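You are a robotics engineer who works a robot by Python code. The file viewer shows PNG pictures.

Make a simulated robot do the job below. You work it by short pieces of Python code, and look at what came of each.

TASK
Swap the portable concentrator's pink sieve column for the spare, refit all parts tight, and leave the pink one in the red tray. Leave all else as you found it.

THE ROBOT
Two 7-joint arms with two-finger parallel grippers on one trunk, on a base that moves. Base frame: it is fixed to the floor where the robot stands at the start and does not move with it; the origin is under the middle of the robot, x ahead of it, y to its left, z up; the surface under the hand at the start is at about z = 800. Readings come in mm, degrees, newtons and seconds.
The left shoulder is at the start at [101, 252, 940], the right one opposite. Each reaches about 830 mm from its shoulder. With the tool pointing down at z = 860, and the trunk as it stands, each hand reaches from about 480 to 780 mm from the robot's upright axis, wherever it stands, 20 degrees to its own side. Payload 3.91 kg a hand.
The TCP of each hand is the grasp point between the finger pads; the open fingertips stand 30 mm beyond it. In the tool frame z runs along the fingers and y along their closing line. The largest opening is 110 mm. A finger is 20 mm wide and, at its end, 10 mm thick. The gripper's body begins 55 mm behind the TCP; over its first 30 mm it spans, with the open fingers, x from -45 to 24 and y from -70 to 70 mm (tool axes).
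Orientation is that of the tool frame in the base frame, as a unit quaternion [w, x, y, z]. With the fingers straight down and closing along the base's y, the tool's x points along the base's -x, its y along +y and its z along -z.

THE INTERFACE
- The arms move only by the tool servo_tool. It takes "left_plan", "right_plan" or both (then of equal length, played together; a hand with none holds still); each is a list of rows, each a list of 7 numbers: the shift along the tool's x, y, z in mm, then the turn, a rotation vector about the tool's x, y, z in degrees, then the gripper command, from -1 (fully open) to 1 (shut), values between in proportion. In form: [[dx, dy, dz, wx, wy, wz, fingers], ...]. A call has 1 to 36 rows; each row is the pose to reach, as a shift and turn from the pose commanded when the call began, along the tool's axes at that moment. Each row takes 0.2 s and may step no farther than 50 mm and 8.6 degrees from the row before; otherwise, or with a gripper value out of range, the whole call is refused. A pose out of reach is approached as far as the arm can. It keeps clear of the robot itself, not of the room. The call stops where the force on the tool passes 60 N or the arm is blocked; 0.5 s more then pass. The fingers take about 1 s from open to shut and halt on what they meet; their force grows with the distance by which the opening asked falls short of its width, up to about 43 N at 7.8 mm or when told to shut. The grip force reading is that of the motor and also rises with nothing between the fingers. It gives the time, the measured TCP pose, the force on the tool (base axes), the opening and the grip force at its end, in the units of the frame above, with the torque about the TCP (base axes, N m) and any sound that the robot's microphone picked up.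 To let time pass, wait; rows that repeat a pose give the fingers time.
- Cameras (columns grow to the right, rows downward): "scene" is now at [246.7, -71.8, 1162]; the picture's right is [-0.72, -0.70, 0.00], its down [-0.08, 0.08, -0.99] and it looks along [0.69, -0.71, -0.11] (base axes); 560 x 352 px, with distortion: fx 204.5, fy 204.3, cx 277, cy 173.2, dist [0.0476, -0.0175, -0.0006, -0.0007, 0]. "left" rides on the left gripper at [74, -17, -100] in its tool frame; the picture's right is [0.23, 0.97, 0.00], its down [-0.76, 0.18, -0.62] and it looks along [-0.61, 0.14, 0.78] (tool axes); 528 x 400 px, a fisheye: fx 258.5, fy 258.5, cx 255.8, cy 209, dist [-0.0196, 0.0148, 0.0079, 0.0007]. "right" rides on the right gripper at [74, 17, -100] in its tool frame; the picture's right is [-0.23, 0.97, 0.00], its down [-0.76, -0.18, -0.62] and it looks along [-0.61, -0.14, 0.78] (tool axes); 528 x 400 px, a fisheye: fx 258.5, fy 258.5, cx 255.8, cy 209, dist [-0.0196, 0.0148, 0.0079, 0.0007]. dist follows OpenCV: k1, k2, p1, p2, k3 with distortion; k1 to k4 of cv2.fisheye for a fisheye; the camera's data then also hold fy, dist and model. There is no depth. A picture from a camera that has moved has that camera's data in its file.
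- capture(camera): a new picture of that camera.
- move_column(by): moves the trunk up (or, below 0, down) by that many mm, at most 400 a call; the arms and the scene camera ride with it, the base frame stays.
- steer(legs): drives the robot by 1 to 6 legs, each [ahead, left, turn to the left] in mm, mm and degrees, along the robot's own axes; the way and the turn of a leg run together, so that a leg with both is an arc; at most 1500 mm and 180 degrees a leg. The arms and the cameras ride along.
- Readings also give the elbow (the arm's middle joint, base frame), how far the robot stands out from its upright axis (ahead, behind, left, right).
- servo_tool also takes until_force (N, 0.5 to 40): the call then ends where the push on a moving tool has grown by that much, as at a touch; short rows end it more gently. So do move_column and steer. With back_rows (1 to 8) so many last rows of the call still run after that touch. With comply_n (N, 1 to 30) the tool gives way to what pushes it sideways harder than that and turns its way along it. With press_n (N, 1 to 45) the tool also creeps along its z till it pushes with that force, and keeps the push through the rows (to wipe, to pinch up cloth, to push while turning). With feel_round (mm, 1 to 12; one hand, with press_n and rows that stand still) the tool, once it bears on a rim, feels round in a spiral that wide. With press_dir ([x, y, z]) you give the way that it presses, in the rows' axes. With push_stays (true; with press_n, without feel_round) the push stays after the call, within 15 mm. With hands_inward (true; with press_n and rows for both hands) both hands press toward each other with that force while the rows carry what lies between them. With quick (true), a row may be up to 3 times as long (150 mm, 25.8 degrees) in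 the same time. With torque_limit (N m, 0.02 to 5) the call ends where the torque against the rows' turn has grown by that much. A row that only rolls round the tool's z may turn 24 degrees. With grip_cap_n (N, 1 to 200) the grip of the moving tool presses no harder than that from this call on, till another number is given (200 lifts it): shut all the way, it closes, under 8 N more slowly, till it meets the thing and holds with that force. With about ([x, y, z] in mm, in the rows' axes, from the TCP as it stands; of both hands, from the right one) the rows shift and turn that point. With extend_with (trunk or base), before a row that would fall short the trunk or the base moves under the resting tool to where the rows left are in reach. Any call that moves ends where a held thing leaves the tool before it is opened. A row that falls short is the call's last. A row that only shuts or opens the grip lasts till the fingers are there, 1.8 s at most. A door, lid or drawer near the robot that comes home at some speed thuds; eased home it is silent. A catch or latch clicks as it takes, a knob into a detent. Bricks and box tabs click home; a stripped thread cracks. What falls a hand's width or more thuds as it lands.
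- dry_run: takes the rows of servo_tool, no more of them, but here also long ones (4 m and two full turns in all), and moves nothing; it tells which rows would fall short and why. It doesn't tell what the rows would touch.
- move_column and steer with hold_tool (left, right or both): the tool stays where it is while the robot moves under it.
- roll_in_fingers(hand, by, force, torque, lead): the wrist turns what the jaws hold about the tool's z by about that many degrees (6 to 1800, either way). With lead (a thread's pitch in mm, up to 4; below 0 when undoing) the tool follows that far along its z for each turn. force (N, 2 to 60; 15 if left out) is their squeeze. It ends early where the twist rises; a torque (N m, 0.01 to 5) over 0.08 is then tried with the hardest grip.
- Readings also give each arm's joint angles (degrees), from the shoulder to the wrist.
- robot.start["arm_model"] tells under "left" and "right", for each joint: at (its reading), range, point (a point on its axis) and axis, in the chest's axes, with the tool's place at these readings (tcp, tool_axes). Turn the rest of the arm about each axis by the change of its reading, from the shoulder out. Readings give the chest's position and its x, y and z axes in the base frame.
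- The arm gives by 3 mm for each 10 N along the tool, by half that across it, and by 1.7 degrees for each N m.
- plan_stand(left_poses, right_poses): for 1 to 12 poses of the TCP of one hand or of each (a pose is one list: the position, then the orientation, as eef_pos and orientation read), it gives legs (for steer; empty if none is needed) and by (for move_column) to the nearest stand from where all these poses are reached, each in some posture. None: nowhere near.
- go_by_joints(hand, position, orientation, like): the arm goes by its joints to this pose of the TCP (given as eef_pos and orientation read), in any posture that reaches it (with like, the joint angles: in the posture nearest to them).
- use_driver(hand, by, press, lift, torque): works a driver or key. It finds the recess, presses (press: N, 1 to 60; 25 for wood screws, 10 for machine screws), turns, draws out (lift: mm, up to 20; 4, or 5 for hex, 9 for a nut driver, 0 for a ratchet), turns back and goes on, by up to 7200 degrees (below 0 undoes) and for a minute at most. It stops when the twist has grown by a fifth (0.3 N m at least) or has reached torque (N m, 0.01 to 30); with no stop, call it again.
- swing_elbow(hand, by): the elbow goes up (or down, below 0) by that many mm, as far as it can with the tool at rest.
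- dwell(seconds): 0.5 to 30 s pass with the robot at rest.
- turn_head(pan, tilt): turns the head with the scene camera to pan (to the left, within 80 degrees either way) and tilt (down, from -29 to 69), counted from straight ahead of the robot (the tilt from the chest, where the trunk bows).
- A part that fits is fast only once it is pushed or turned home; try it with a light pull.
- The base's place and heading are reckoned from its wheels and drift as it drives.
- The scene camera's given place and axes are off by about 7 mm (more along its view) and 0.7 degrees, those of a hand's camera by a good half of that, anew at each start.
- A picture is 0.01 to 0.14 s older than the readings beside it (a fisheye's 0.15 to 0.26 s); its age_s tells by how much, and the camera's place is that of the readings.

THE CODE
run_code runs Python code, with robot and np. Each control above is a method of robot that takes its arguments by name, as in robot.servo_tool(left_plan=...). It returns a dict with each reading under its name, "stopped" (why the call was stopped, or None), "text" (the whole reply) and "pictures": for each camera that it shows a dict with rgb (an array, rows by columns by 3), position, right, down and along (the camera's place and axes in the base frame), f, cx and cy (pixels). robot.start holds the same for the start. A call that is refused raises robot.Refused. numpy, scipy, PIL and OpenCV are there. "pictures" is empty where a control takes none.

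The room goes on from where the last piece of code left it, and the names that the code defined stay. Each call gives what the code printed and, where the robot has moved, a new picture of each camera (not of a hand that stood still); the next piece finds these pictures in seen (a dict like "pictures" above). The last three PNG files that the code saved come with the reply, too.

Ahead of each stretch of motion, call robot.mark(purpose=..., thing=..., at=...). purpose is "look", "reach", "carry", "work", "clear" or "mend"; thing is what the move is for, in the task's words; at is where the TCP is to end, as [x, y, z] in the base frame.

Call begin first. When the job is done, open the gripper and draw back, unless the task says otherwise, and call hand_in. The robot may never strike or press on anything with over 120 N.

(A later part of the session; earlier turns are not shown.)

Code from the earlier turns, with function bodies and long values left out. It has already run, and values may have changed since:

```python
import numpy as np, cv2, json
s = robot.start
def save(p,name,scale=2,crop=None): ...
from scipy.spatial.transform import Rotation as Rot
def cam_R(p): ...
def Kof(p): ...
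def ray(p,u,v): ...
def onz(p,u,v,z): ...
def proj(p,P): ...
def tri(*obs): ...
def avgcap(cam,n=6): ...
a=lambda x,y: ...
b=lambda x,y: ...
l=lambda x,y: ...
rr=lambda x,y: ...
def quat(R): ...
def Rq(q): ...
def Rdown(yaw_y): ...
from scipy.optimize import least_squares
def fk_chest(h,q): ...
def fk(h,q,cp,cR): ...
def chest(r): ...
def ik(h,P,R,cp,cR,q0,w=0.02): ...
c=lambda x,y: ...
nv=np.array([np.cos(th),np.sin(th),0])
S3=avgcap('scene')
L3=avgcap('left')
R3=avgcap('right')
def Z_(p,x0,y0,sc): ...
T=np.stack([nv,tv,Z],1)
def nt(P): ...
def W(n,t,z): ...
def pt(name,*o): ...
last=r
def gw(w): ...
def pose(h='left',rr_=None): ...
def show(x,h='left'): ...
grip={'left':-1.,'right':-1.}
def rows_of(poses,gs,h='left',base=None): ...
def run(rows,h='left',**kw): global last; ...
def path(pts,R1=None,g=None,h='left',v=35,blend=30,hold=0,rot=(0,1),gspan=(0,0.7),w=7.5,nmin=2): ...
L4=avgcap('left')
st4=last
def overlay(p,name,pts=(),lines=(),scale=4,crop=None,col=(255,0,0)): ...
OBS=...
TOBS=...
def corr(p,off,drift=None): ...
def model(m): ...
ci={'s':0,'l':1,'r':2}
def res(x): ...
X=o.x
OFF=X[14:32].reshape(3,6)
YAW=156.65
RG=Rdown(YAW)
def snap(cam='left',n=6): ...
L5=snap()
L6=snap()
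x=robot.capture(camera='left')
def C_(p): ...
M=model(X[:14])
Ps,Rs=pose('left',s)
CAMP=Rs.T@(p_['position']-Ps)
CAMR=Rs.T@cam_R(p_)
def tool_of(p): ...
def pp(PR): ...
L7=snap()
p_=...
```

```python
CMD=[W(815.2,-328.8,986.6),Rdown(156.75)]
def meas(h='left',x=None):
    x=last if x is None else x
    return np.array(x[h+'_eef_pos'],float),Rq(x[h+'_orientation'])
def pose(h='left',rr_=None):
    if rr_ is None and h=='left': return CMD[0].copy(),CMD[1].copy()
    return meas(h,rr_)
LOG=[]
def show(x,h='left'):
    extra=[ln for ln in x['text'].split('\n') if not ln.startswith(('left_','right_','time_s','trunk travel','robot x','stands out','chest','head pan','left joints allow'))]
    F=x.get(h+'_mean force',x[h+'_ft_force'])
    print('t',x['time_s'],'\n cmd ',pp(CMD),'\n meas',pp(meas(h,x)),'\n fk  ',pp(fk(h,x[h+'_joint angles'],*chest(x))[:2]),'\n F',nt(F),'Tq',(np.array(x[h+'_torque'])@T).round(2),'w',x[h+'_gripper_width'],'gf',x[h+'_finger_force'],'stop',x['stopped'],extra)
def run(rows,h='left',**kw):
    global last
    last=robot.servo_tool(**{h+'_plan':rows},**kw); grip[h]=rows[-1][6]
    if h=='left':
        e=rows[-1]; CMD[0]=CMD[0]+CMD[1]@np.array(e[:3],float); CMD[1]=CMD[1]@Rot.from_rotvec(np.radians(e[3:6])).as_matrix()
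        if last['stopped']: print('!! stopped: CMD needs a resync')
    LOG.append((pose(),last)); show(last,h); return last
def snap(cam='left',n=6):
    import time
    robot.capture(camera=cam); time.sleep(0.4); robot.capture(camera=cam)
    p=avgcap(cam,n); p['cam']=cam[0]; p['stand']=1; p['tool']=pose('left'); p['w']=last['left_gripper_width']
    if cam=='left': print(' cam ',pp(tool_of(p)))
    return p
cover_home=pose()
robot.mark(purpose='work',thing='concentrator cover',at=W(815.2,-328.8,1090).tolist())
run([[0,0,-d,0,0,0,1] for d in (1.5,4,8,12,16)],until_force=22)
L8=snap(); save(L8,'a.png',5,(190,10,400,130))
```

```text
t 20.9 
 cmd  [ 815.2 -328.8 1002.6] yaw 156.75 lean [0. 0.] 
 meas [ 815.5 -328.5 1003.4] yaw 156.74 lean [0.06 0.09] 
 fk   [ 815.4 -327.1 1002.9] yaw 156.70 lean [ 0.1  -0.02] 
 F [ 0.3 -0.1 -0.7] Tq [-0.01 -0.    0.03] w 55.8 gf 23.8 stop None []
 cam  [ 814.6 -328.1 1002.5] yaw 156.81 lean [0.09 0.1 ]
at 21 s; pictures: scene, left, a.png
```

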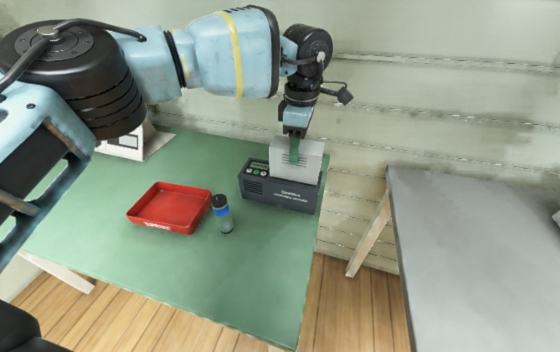

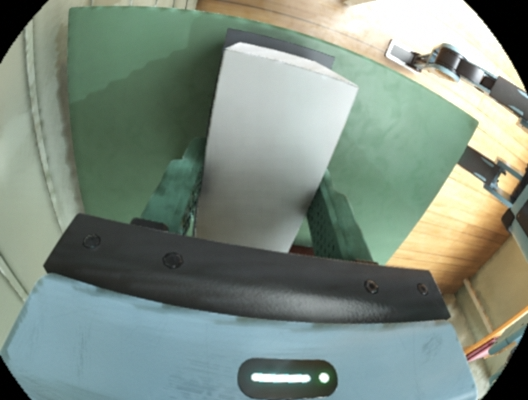

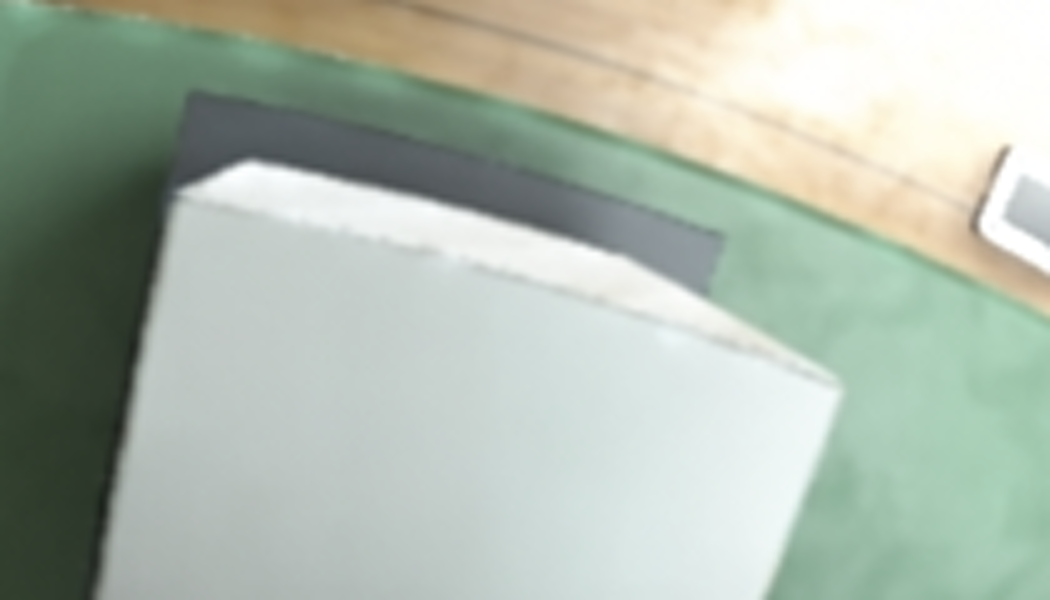

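```python
robot.mark(purpose='carry',thing='concentrator cover',at=W(825,-40,900).tolist())
rows=path([W(815.2,-328.8,1125),W(825,-40,1060),W(825,-40,915)],v=32,blend=[25,70])
print(len(rows),robot.dry_run(left_plan=rows)['text'])
run(rows,grip_cap_n=200)
L9=snap(); S9=snap('scene'); save(S9,'a.png',8,(200,125,340,245)); save(L9,'b.png',5,(190,10,400,130))
```

```text
19 every row is in reach
t 25.1 
 cmd  [825. -40. 915.] yaw 156.75 lean [0. 0.] 
 meas [826.6 -41.  916.5] yaw 156.74 lean [0.06 0.09] 
 fk   [825.8 -39.6 916.7] yaw 156.68 lean [0.1  0.04] 
 F [ 0.6  0.8 -1.4] Tq [ 0.04 -0.03  0.  ] w 55.6 gf 42.3 stop None []
 cam  [826.4 -41.  915.7] yaw 156.69 lean [-0.  0.]
at 25 s; pictures: scene, left, a.png, b.png
```

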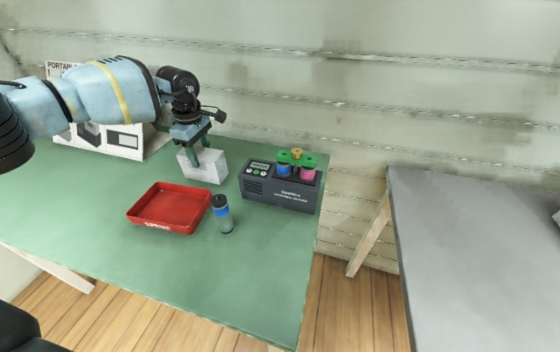

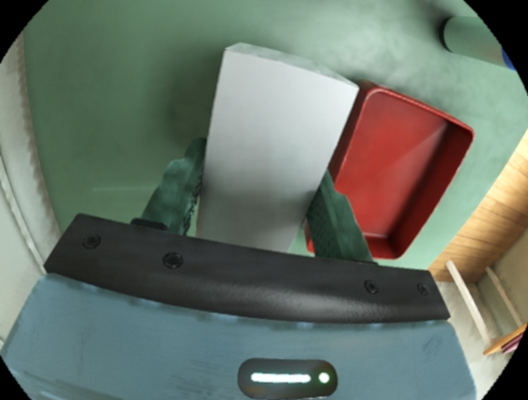

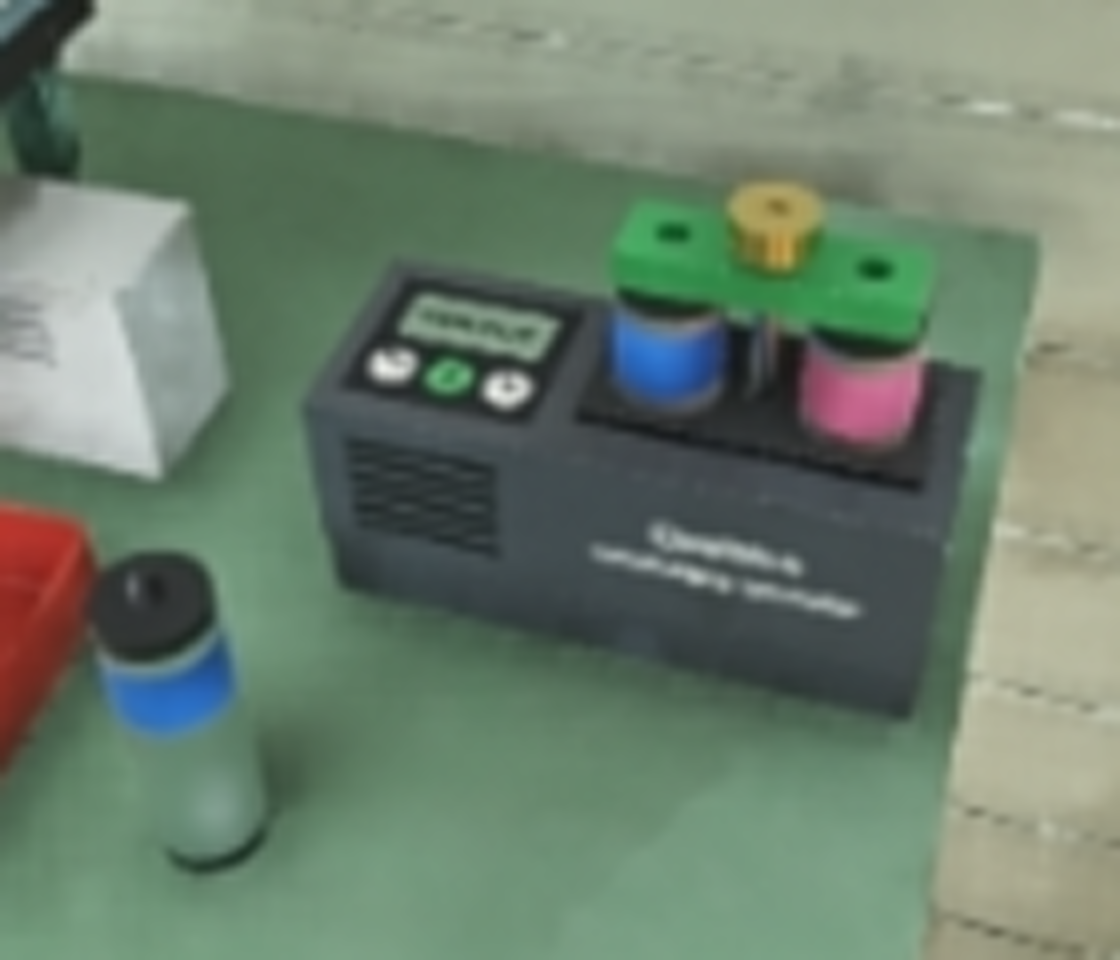

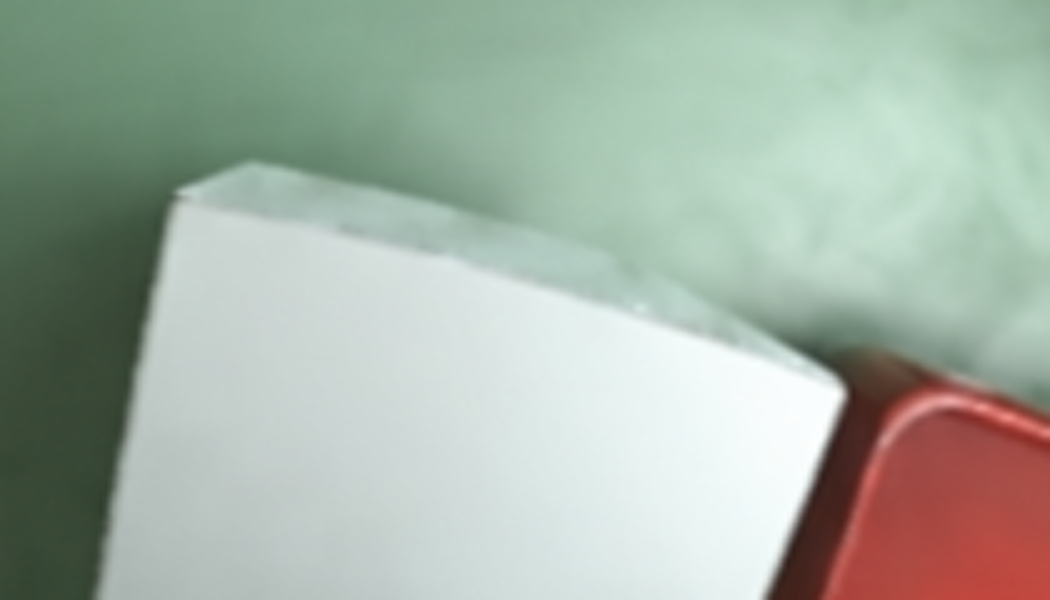

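```python
run([[0,0,d,0,0,0,1] for d in (4,8,10,12,14,16,18,20,22,24)],until_force=3)
L10=snap()
a9=Z_(C_(S9),200,125,8)
def onn(p,u,v,n):
    o,d=ray(p,u,v); return o+d*(n-o@nv)/(d@nv)
for nm,uv in (('nut top',(778,207)),('holeL',(674,232)),('holeR',(875,269)),('stud base',(758,392))): print(nm,nt(onn(*a9(*uv),814.5)))
R9=snap('right'); save(R9,'a.png',10,(438,150,528,270))
```

```text
!! stopped: CMD needs a resync
t 27.7 
 cmd  [825. -40. 891.] yaw 156.75 lean [0. 0.] 
 meas [825.5 -40.5 896.6] yaw 156.74 lean [0.06 0.09] 
 fk   [825.1 -38.9 894.1] yaw 156.67 lean [0.01 0.11] 
 F [-0.3  0.2  0.4] Tq [-0.02  0.    0.  ] w 55.6 gf 42.8 stop stopped in row 10 (left hand): the force on the tool changed by as much as was asked; the commanded pose now lies on the row's line, as far along as the tool got ["stopped in row 10 (left hand): the force on the tool changed by as much as was asked; the commanded pose now lies on the row's line, as far along as the tool got"]
 cam  [825.2 -39.1 894.9] yaw 156.76 lean [-0.04  0.02]
nut top [ 814.5 -330.7  984.1]
holeL [ 814.5 -298.6  968.4]
holeR [ 814.5 -362.   966.7]
stud base [ 814.5 -328.9  907.8]
at 28 s; pictures: scene, left, a.png
```

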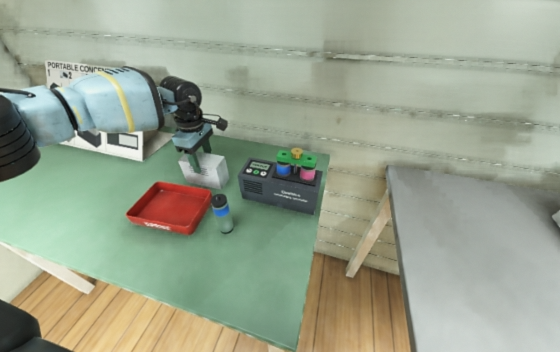

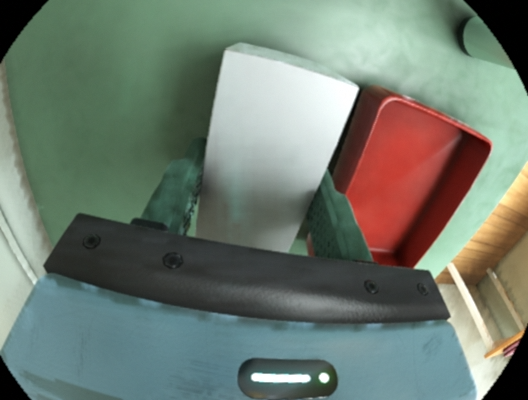

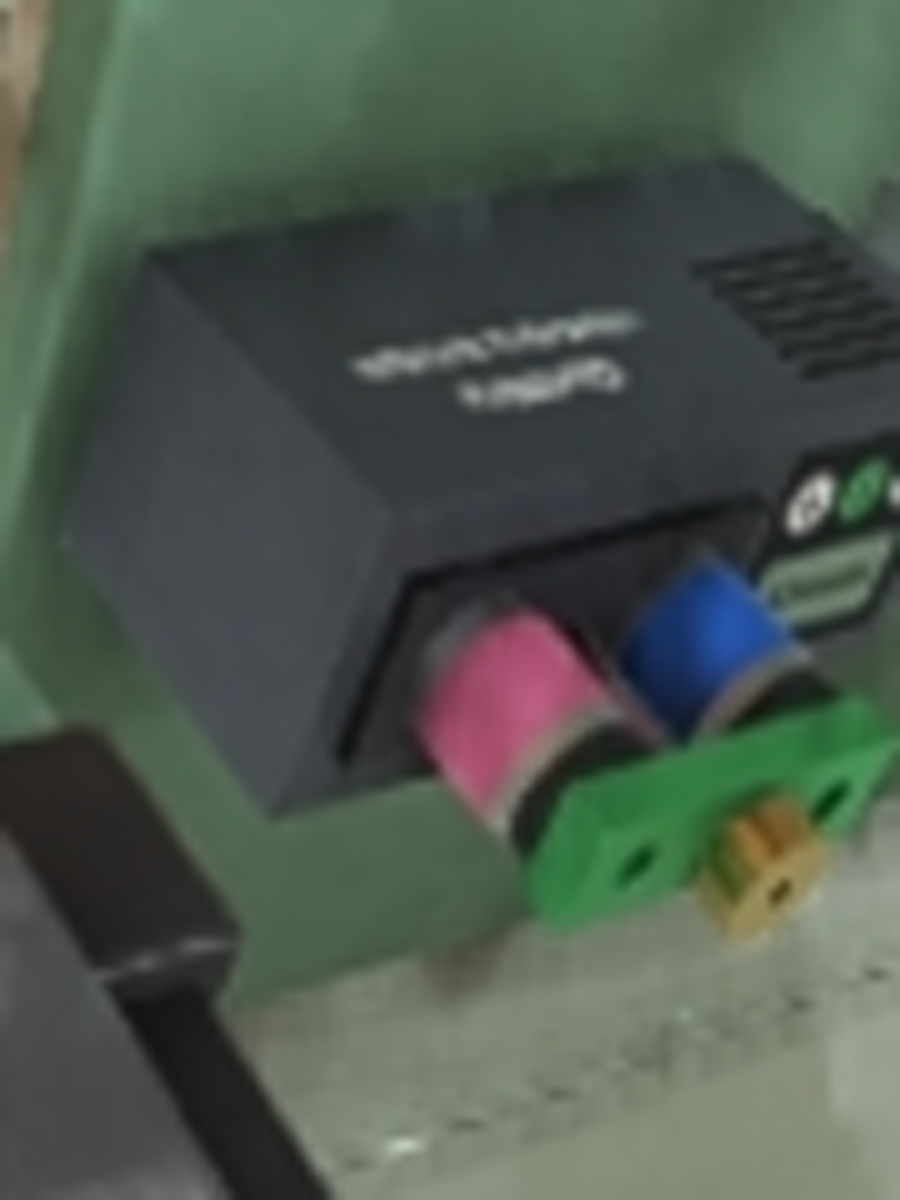

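```python
CMD[0][2]=894.8; cover_park=pose()
r9=Z_(C_(R9),438,150,10)
pt('nut',a9(778,207),r9(779,891));pt('holeL',a9(674,232),r9(830,801));pt('holeR',a9(875,269),r9(637,866))
def chain(first,*a_,**k):
    g=grip['left']; grip['left']=first[-1][6]; rows=first+path(*a_,**k); grip['left']=g; return rows
robot.mark(purpose='clear',thing='concentrator cover',at=W(825,-40,950).tolist())
run([[0,0,0,0,0,0,gw(76)]])
L11=snap()
robot.mark(purpose='reach',thing='thumb nut',at=W(814.5,-329.5,1000).tolist())
rows=path([W(825,-40,1050),W(814.5,-329.5,1050),W(814.5,-329.5,1026)],g=gw(46),gspan=(0.3,0.8),blend=[90,25],hold=1)
run(rows)
L12=snap(); save(L12,'a.png',5,(160,50,370,250))
```

```text
nut [ 815.4 -330.5  983.4] [0.1, 0.1]
holeL [ 815.3 -298.4  967.7] [0.0, 0.0]
holeR [ 813.6 -362.1  967.7] [0.2, 0.2]
t 28.3 
 cmd  [825.  -40.  894.8] yaw 156.75 lean [0. 0.] 
 meas [825.7 -38.  895.6] yaw 156.74 lean [0.06 0.09] 
 fk   [824.7 -37.1 894. ] yaw 156.76 lean [0.01 0.08] 
 F [0. 0. 0.] Tq [ 0.   -0.01  0.02] w 75.7 gf 0.1 stop None []
 cam  [825.  -37.9 894. ] yaw 156.87 lean [0.11 0.12]
t 31.7 
 cmd  [ 814.5 -329.5 1026. ] yaw 156.75 lean [0. 0.] 
 meas [ 813.9 -329.3 1025.9] yaw 156.65 lean [-0.09  0.06] 
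 fk   [ 814.7 -331.1 1026.5] yaw 156.66 lean [-0.02  0.07] 
 F [ 0.2  0.5 -0.6] Tq [ 0.02 -0.03 -0.02] w 47.3 gf 0.0 stop None []
 cam  [ 814.7 -329.3 1027.1] yaw 156.72 lean [-0.04  0.07]
at 32 s; pictures: scene, left, a.png
```

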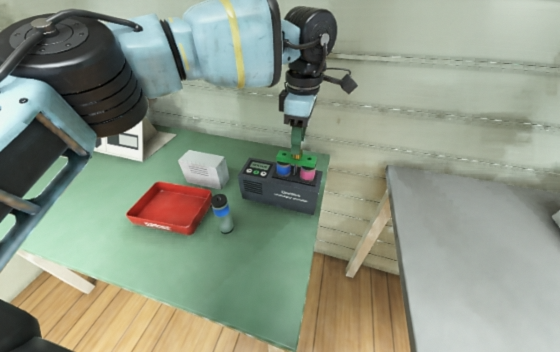

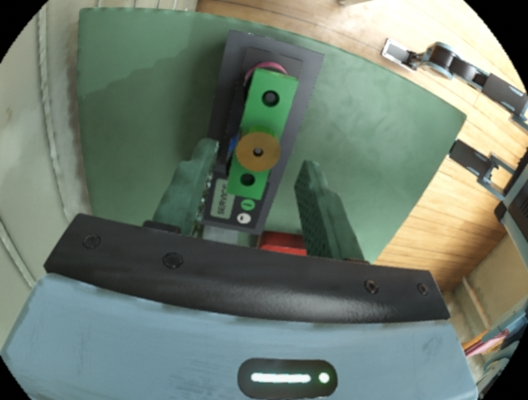

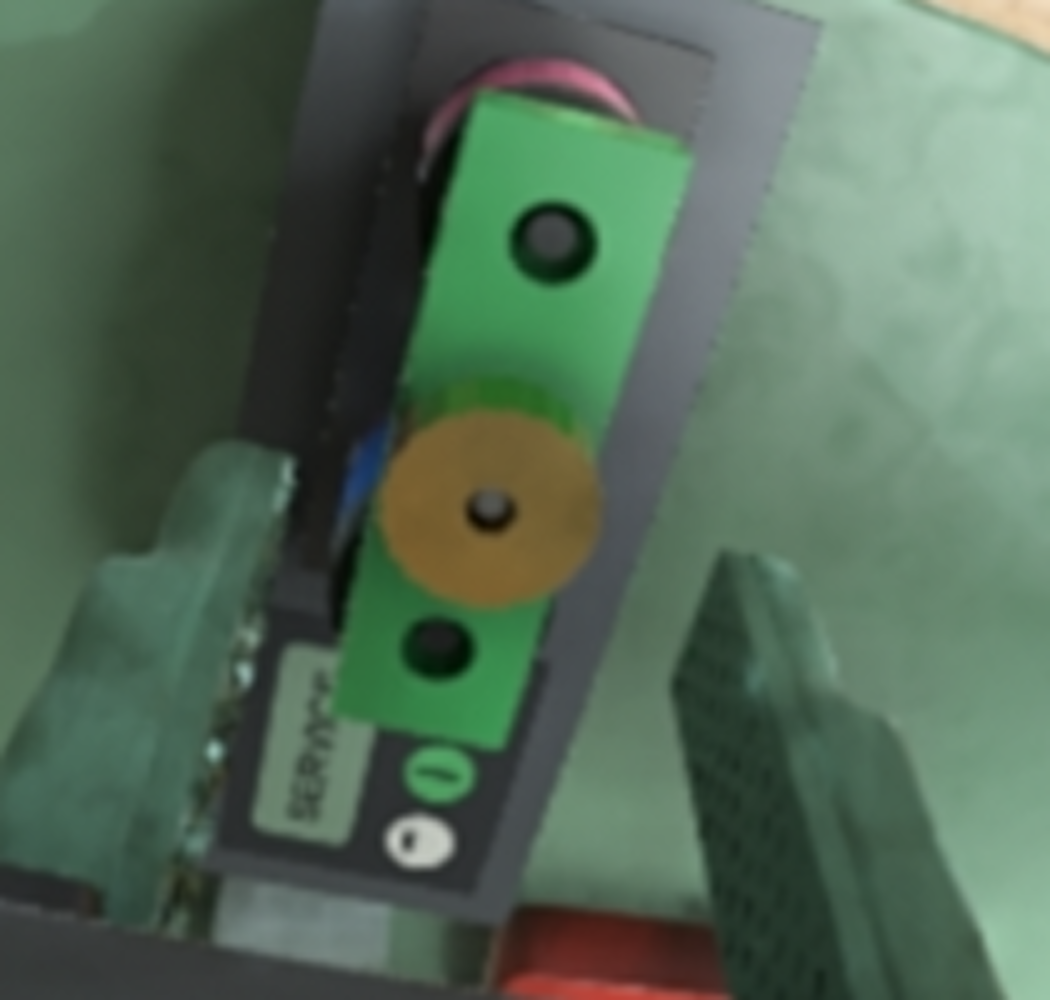

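```python
l5=Z_(L5,190,10,5); l6=Z_(L6,190,10,5); l8=Z_(L8,190,10,5); l9=Z_(L9,190,10,5); l12=Z_(L12,160,50,5)
s9=Z_(S9,200,125,8); q9=Z_(R9,438,150,10)
OBS2={k:list(v) for k,v in OBS.items()}
OBS2['bBRt']+=[l5(180,88),l6(171,88),l8(191,90)]
OBS2['bFRt']+=[l5(761,246),l6(750,243),l8(726,234),l12(824,19)]
OBS2['bBLt']+=[l12(205,868)]; OBS2['bFLt']+=[l12(509,926)]
OBS2['cBRt']+=[l5(198,189)]; OBS2['cFRt']+=[l5(906,412)]; OBS2['cBRb']+=[l5(262,156)]; OBS2['cFRb']+=[l5(655,264)]
OBS2['nut']=[s9(778,207),q9(779,891),l12(491,509)]
OBS2['hL']=[s9(674,232),q9(830,801),l12(438,649)]
OBS2['hR']=[s9(875,269),q9(637,866),l12(553,242)]
OBS2['gBR']=[l12(476,95),q9(553,934),s9(936,253)];OBS2['gFR']=[l12(695,155),s9(919,308)];OBS2['gFL']=[l12(503,750),s9(612,247)];OBS2['gBL']=[l12(334,714),s9(645,197)]
TOBS2=TOBS+[(l12(296,458),(10,-23.65,30)),(l12(726,549),(10,23.65,30)),(l12(671,685),(-10,23.65,30))]
PICS=[S3,L3,R3,L4,L5,L6,L8,L12,S9,R9]
def model2(m):
    out=model(m[:14]); zn,zg,hs,gw_,gl=m[14:19]; Rz=Rot.from_euler('z',m[2],degrees=True).as_matrix()
    for k,v in {'nut':(0,0,zn),'hL':(0,hs,zg),'hR':(0,-hs,zg),'gBR':(gw_/2,-gl/2,zg),'gFR':(-gw_/2,-gl/2,zg),'gBL':(gw_/2,gl/2,zg),'gFL':(-gw_/2,gl/2,zg)}.items(): out[k]=W(*(Rz@v+[m[0],m[1],0]))
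    return out
CAMP=np.array([74.,-17.,-100.]); 
al=np.array([-74,17,95.]); 
CAMR=Rot.from_matrix(CAMR).as_matrix()
def toolcam(p):
    q=dict(p); q['position']=CAMP.copy(); q['right'],q['down'],q['along']=CAMR.T; return q
def res2(x):
    M=model2(x[:19]); off=x[19:37].reshape(3,6); dr=x[37:40]; hc=x[40:44]; ft=x[44:47]; pn=x[47:].reshape(-1,6); o=[]
    cache={}
    def cam(p):
        if id(p) not in cache:
            k=[i for i,q in enumerate(PICS) if q is p]
            cache[id(p)]=corr(p,off[ci[p['cam']]]+(pn[k[0]] if k else 0),dr)
        return cache[id(p)]
    for k,obs in OBS2.items():
        for p,u,v in obs: o+=list((proj(cam(p),M[k])[0]-[u,v])/(0.4 if p['stand'] else 1.0))
    tc=corr(toolcam(L9),off[1])
    for (p,u,v),Xt in TOBS2:
        o+=list((proj(tc,np.array(Xt)+ft*np.sign(Xt))[0]-[u,v])/0.8)
    for (p,u,v),Xt in ((l9(173,195),(hc[0],-x[9]/2,hc[1])),(l9(848,389),(hc[0],x[9]/2,hc[1])),(l9(252,160),(hc[2],-x[9]/2,hc[1]+x[5]-x[4])),(l9(622,259),(hc[2],x[9]/2,hc[1]+x[5]-x[4]))):
        o+=list((proj(tc,np.array(Xt))[0]-[u,v])/0.5)
    return np.r_[o,(off/np.array([[5,5,8,.5,.5,.5],[3,3,4,.3,.3,.3],[3,3,4,.3,.3,.3]])).ravel(),dr/[10,10,1.5],ft/[1,1,1.5],hc[3],(pn/[.7,.7,.7,.1,.1,.1]).ravel(),
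       (x[3]-(895-hc[1]-(x[5]-x[4])))/0.7,(x[9]-56.2)/0.6]
x0=np.r_[X[:14],983,967.7,32,30,98,X[14:35],62,2,62,0,0,0,0,np.zeros(6*len(PICS))]
o=least_squares(res2,x0,loss='soft_l1'); X2=o.x; sd=np.sqrt(np.diag(np.linalg.inv(o.jac.T@o.jac)))
print(X2[:19],'\n',sd[:19],'\n',X2[19:37].reshape(3,6),sd[25:31],X2[37:47],np.sqrt(np.mean(o.fun**2)),'\n',X2[47:].reshape(-1,6))
OFF=X2[19:37].reshape(3,6)
TC=corr(toolcam(L9),OFF[1])
def inT(p): 
    q=dict(TC); q['rgb']=p['rgb']; return q
def atpose(p,PR=None):
    P,R=p['tool'] if PR is None else PR
    q=inT(p); q['position']=P+R@TC['position']; q['right'],q['down'],q['along']=(R@cam_R(TC)).T; return q
print('nut in cmd frame',nt(onz(atpose(L12),*l12(491,509)[1:],X2[14])), 'by picture pose',nt(onz(C_(L12),*l12(491,509)[1:],X2[14])))
print('nut dia',np.linalg.norm(onz(atpose(L12),*l12(381,500)[1:],X2[14])-onz(atpose(L12),*l12(603,515)[1:],X2[14])))
```

```text
[ 814.93 -330.     -1.17  805.21  901.34  991.82   82.26  148.21   68.83
   55.45  122.79  672.58 -181.47  923.93  982.76  966.93   31.64   27.47
   95.19] 
 [0.53 0.86 0.16 2.17 1.89 1.73 0.46 0.73 0.37 0.34 0.59 1.05 1.41 2.27
 1.9  1.88 0.3  0.4  0.71] 
 [[ 2.43 -0.5   2.07 -0.35 -0.38 -0.37]
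 [-0.6   2.57  1.99 -0.5  -0.22 -0.28]
 [ 0.6  -0.23  1.3  -0.1   0.03 -0.06]] [0.34 0.9  1.54 0.13 0.12 0.12] [-1.12 -3.33 -0.09 62.15  1.74 62.07  0.   -0.27  1.28  0.03] 1.2522941795931704 
 [[ 0.23 -0.16 -0.14  0.02  0.05 -0.03]
 [ 0.49 -0.36 -0.32  0.03  0.11 -0.03]
 [-0.03 -0.02 -0.04 -0.01  0.01  0.01]
 [ 1.63 -0.96  0.02  0.01 -0.14  0.42]
 [-1.4  -0.15  1.16 -0.    0.08 -0.02]
 [-0.2   0.07  0.36 -0.02 -0.02 -0.  ]
 [-0.81 -0.45 -0.08  0.03 -0.03 -0.03]
 [ 0.25  0.37 -0.21 -0.04  0.02 -0.01]
 [ 0.02  0.    0.03 -0.01  0.   -0.03]
 [-0.02 -0.06  0.09  0.01 -0.02 -0.01]]
nut in cmd frame [ 815.1 -331.5  982.8] by picture pose [ 815.5 -330.4  982.8]
nut dia 27.356102184705353
at 32 s; pictures: none, as the robot has not moved
```

```python
robot.mark(purpose='reach',thing='thumb nut',at=W(815.1,-330.5,1001.5).tolist())
run(path([W(815.1,-330.5,1001.5)],g=gw(37),v=10,hold=1))
L13=snap(); save(L13,'a.png',5,(160,50,370,250))
S13=snap('scene'); R13=snap('right'); save(S13,'b.png',12,(265,120,335,195)); save(R13,'c.png',12,(468,200,528,280))
```

```text
t 33.0 
 cmd  [ 815.1 -330.5 1001.5] yaw 156.75 lean [0. 0.] 
 meas [ 816.1 -330.8 1001. ] yaw 156.65 lean [-0.09  0.06] 
 fk   [ 815.9 -331.4 1000.5] yaw 156.70 lean [-0.14  0.15] 
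 F [-0.5 -0.4  0.6] Tq [ 0.03  0.03 -0.04] w 37.6 gf 0.0 stop None []
 cam  [ 817.  -330.8 1001.7] yaw 156.83 lean [-0.17  0.15]
at 33 s; pictures: scene, left, a.png, b.png, c.png
```

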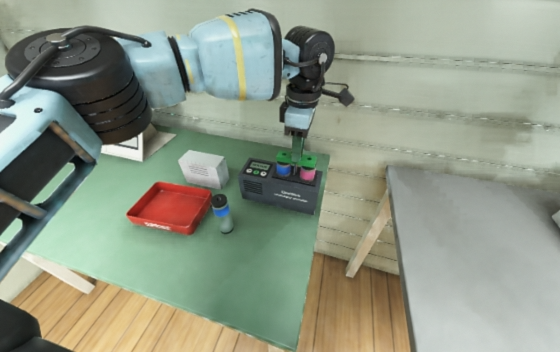

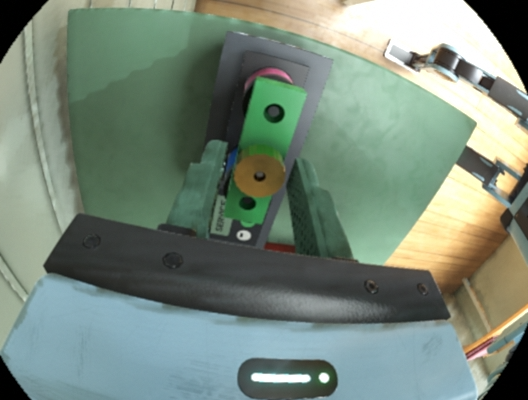

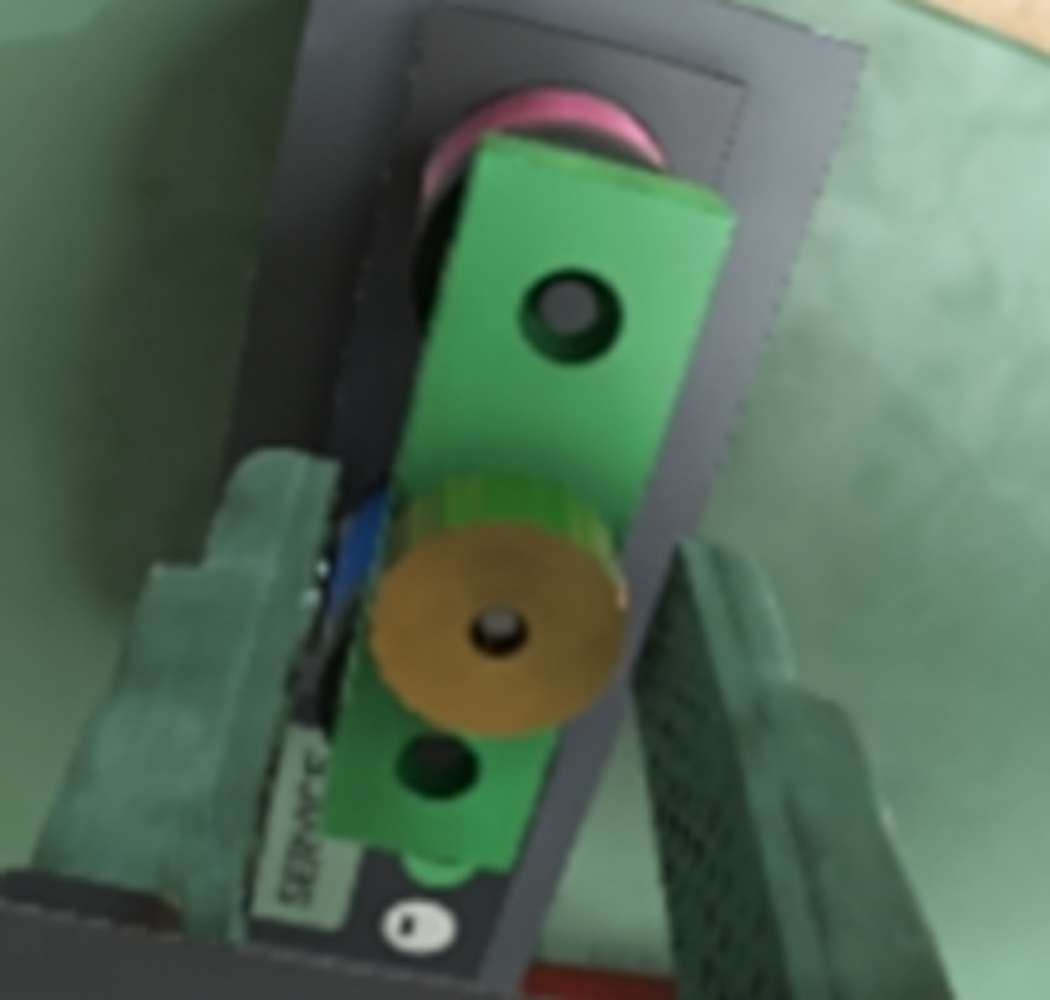

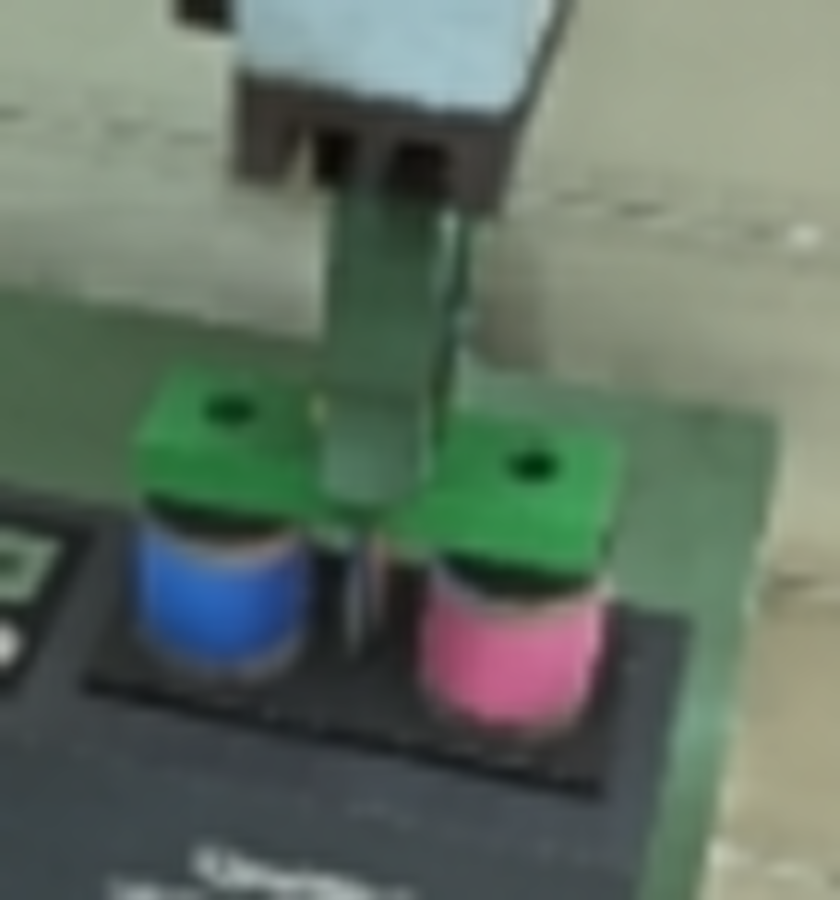

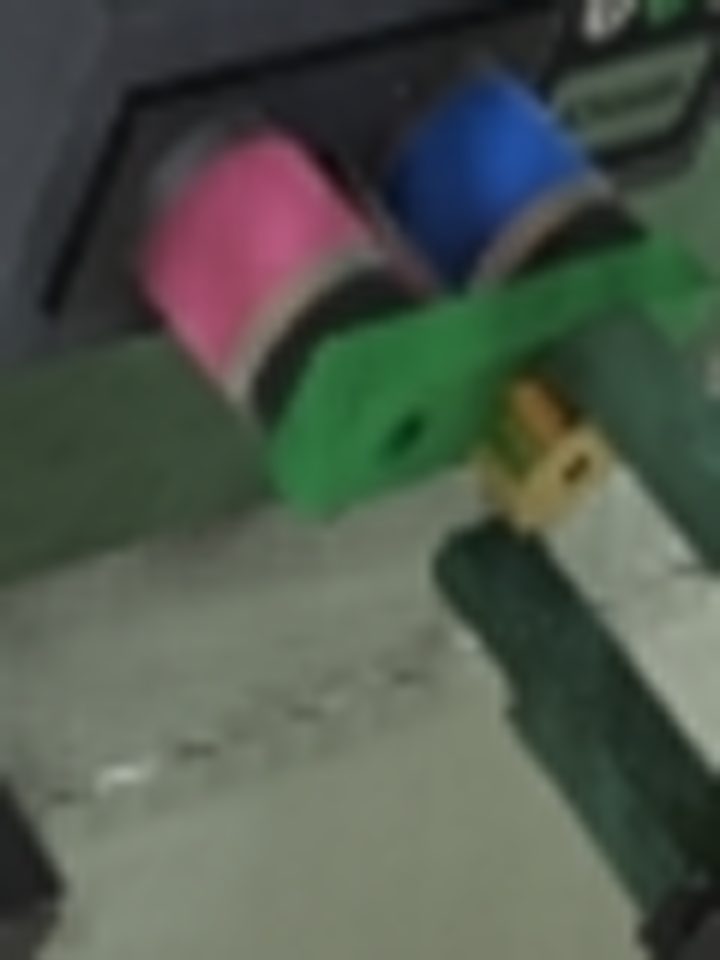

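```python
def tz(p,x,y,z,crop=(160,50,5)):
    _,u,v=Z_(p,*crop)(x,y); return onz(TC,u,v,z)
for z in (16,18.7,21): print(z,tz(L13,498,631,z),np.linalg.norm(tz(L13,368,620,z)-tz(L13,628,635,z)))
zg=1001.5-967
print([tz(L13,*q,zg) for q in ((571,316),(438,766),(481,141),(737,219),(511,868),(322,832))])
zg=1026-967
print([tz(L12,*q,zg) for q in ((553,242),(438,649),(476,95),(695,155),(503,750),(334,714))])
print('body FR',tz(L13,868,47,1001.5-901.3),tz(L12,824,19,1026-901.3))
print('tips',tz(L13,342,462,30),tz(L13,681,541,30),tz(L13,631,680,30))
P,R=pose(); w_=last['left_gripper_width']/2
tips=[np.array([P+R@np.array([x,sg*y,30]) for x,y in ((-10,w_),(10,w_),(10,w_+10),(-10,w_+10),(-10,w_))]) for sg in(-1,1)]
overlay(C_(R13),'c.png',lines=tips,scale=12,crop=(468,200,528,280)); overlay(C_(S13),'b.png',lines=tips,scale=12,crop=(265,120,335,195))
```

```text
16 [ 1.26  0.37 16.  ] 27.463668852099786
18.7 [-0.35  0.77 18.7 ] 28.102670539847725
21 [-1.73  1.11 21.  ] 28.64700531089227
[array([31.12,  1.31, 34.5 ]), array([-31.87,   0.33,  34.5 ]), array([ 47.81, -12.48,  34.5 ]), array([46.46, 15.37, 34.5 ]), array([-47.17,  14.04,  34.5 ]), array([-46.83, -12.89,  34.5 ])]
[array([32.98, -0.06, 59.  ]), array([-29.48,  -1.03,  59.  ]), array([ 49.2, -13.6,  59. ]), array([48.56, 13.81, 59.  ]), array([-45.18,  12.55,  59.  ]), array([-44.46, -13.98,  59.  ])]
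body FR [ 67.93  42.34 100.2 ] [ 69.79  40.74 124.7 ]
tips [ 10.37 -19.35  30.  ] [ 9.65 19.81 30.  ] [-10.06  19.78  30.  ]
at 33 s; pictures: c.png, b.png
```

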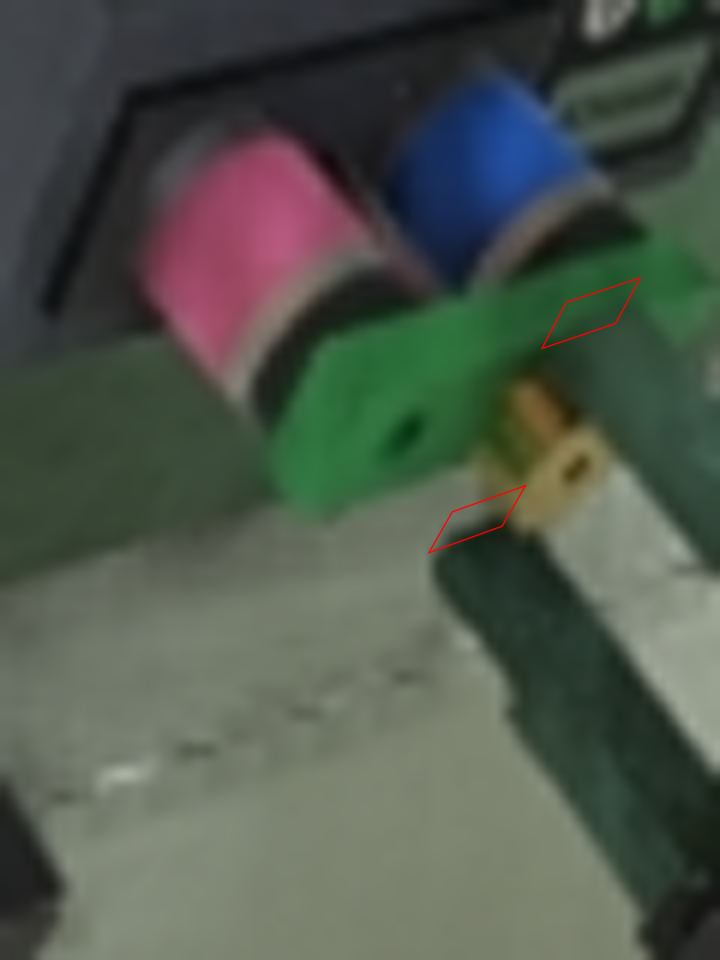

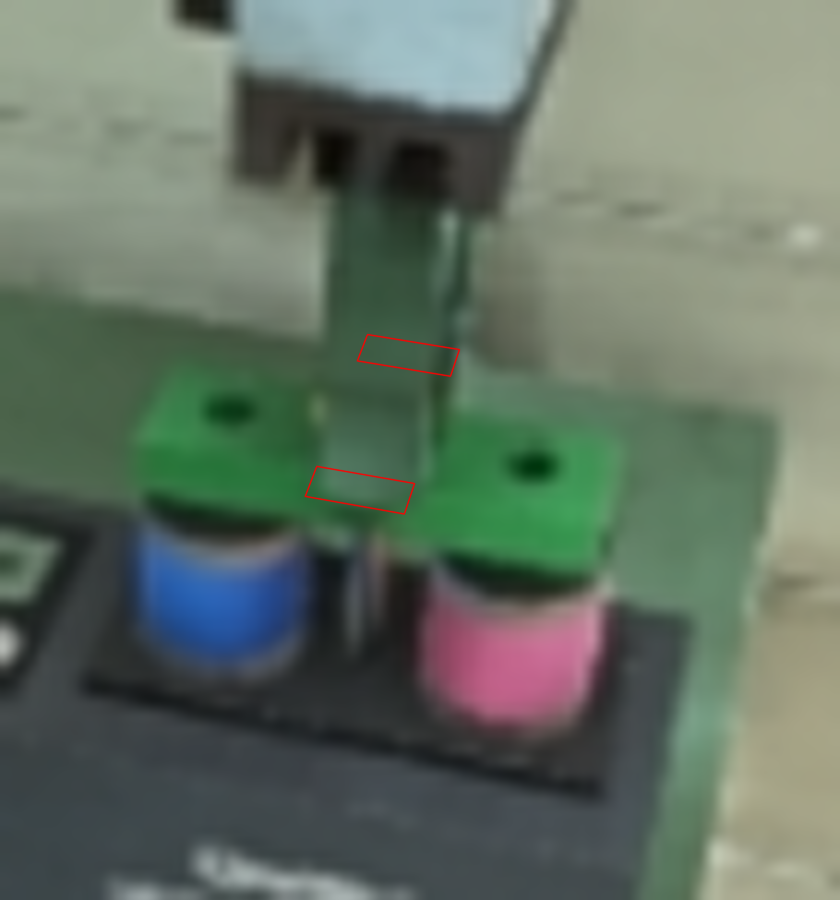

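```python
nut_home=pose()
robot.mark(purpose='work',thing='thumb nut',at=W(815.1,-330.5,1003).tolist())
last=robot.roll_in_fingers(hand='left',by=-360,force=25,torque=0.6,lead=-1.0)
show(last); print(last['left_joint angles'])
L14=snap(); save(L14,'a.png',5,(160,50,370,250))
```

```text
t 45.7 
 cmd  [ 815.1 -330.5 1001.5] yaw 156.75 lean [0. 0.] 
 meas [ 813.4 -328.2 1005.7] yaw -23.00 lean [ 0.13 -0.22] 
 fk   [ 813.7 -328.6 1004.8] yaw -22.97 lean [ 0.15 -0.17] 
 F [-0.4 -0.1 -1.4] Tq [ 0.01  0.01 -0.01] w 42.3 gf 0.0 stop None ['fingers rolled: -360.0', 'strokes: 3']
[137.0, 12.3, -106.0, 62.8, -69.2, 87.3, 137.4]
 cam  [ 814.8 -327.4 1006.2] yaw -22.92 lean [ 0.17 -0.16]
at 46 s; pictures: scene, left, a.png
```

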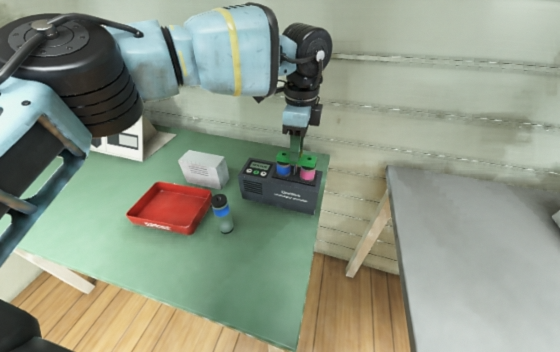

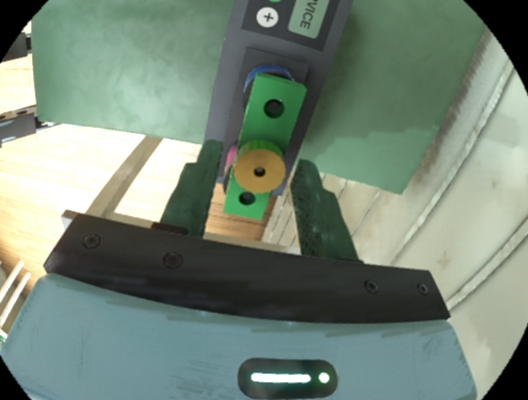

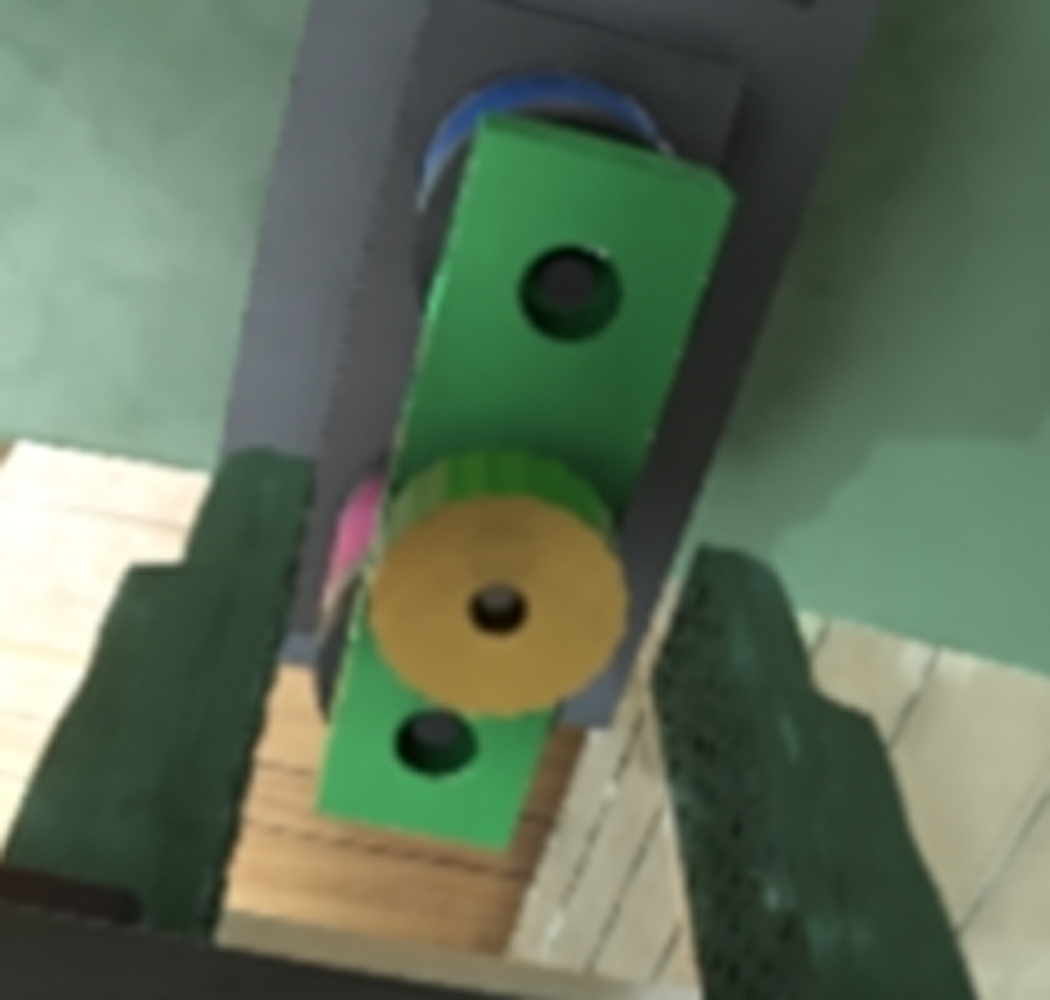

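```python
def fit_bridge(p,uvs,crop=(160,50,5)):
    pts=np.array([(31.6,0),(-31.6,0),(47.3,-13.8),(47.3,13.8),(-47.3,13.8),(-47.3,-13.8)]); f=Z_(p,*crop)
    idx=[i for i,q in enumerate(uvs) if q]; U=np.array([f(*uvs[i])[1:] for i in idx])
    def rs(x):
        Q=np.c_[pts[idx],np.zeros(len(idx))]@Rot.from_euler('z',x[3],degrees=True).as_matrix().T+x[:3]
        return (proj(TC,Q)-U).ravel()
    o=least_squares(rs,[0,0,35,0]); return o.x,np.abs(o.fun).max()
print(fit_bridge(L13,((571,316),(438,766),(481,141),(737,219),(511,868),(322,832))))
print(fit_bridge(L14,((571,293),(436,742),(480,119),(737,198),(508,849),(317,808))))
for z in (18.7,20,21,22): print(z,tz(L14,498,608,z),np.linalg.norm(tz(L14,369,598,z)-tz(L14,627,612,z)))
S14=snap('scene'); R14=snap('right')
def shift(p,q,crop):
    x0,y0,x1,y1=crop; g=lambda p:cv2.cvtColor(np.ascontiguousarray(p['rgb'][y0:y1,x0:x1]),cv2.COLOR_RGB2GRAY).astype(np.float32)
    cc,wm=cv2.findTransformECC(g(p),g(q),np.eye(2,3,dtype=np.float32),cv2.MOTION_TRANSLATION,(3,100,1e-6),None,1); return wm[:,2].round(2),round(cc,3)
print(shift(S13,S14,(234,152,272,204)),shift(S13,S14,(275,188,324,220)),shift(R13,R14,(440,165,510,205)))
save(R14,'c.png',12,(468,200,528,280))
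```

```text
(array([-0.34,  0.99, 34.97,  0.69]), np.float64(1.1840034425214725))
(array([ 1.66,  0.3 , 37.05,  1.08]), np.float64(1.062183734305421))
18.7 [ 2.46  0.09 18.7 ] 27.564912370192918
20 [ 1.71  0.28 20.  ] 27.866692483711056
21 [ 1.13  0.42 21.  ] 28.098831032571162
22 [ 0.56  0.56 22.  ] 28.330969581431262
(array([-0.02,  0.03], dtype=float32), 0.999) (array([-0.02,  0.03], dtype=float32), 0.999) (array([-0.01, -0.02], dtype=float32), 0.997)
at 46 s; pictures: c.png
```

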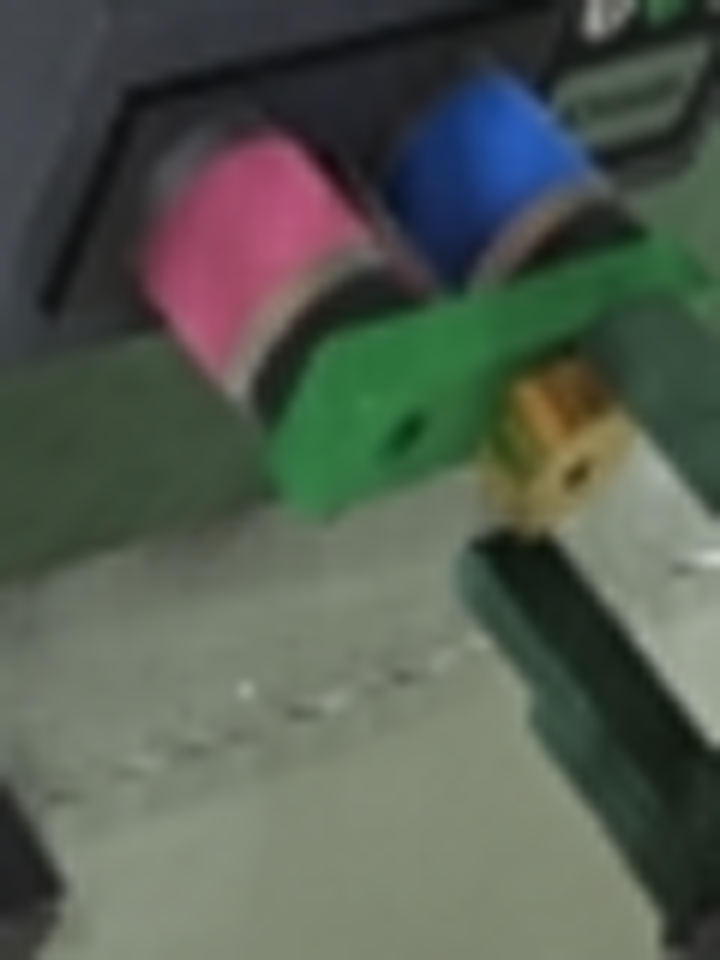

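```python
def resync(extra=()):
    Ps=[meas(),fk('left',last['left_joint angles'],*chest(last))[:2]]+[tool_of(p) for p in extra]
    CMD[0]=np.mean([p[0] for p in Ps],0); CMD[1]=Rot.from_matrix([p[1] for p in Ps]).mean().as_matrix(); print('resync',pp(CMD))
resync([L14]); grip['left']=gw(42)
robot.mark(purpose='work',thing='thumb nut',at=W(815,-330,1006).tolist())
run([[1.0,0.3,3.0,0,0,0,gw(37)]])
last=robot.roll_in_fingers(hand='left',by=-1800,force=25,torque=0.6,lead=-1.0)
show(last); print(last['left_joint angles'])
L15=snap(); save(L15,'a.png',2.5)
R15=snap('right'); save(R15,'c.png',12,(468,200,528,280))
```

```text
resync [ 814.  -328.1 1005.5] yaw -22.97 lean [ 0.15 -0.18]
t 46.3 
 cmd  [ 814.3 -327.1 1002.5] yaw -22.97 lean [ 0.15 -0.18] 
 meas [ 814.3 -326.4 1002.9] yaw -23.00 lean [ 0.13 -0.22] 
 fk   [ 814.  -327.  1001.5] yaw -22.96 lean [ 0.02 -0.19] 
 F [-0.   0.6  0.3] Tq [-0.03 -0.    0.  ] w 36.8 gf 0.0 stop None []
t 89.3 
 cmd  [ 814.3 -327.1 1002.5] yaw -22.97 lean [ 0.15 -0.18] 
 meas [ 814.6 -327.1 1009.3] yaw 7.54 lean [0.47 0.32] 
 fk   [ 814.1 -328.3 1009.8] yaw 7.47 lean [0.58 0.39] 
 F [ 0.2 -0.1 -0.8] Tq [0.   0.   0.04] w 27.4 gf 23.9 stop it has come off its thread and is still held ['fingers rolled: -1110.0', 'strokes: 7', 'stopped: it has come off its thread and is still held']
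[124.7, 12.9, -81.3, 62.7, -90.6, 101.1, 170.3]
 cam  [ 816.1 -328.7 1009.6] yaw 7.57 lean [0.6  0.51]
at 89 s; pictures: scene, left, a.png, c.png
```

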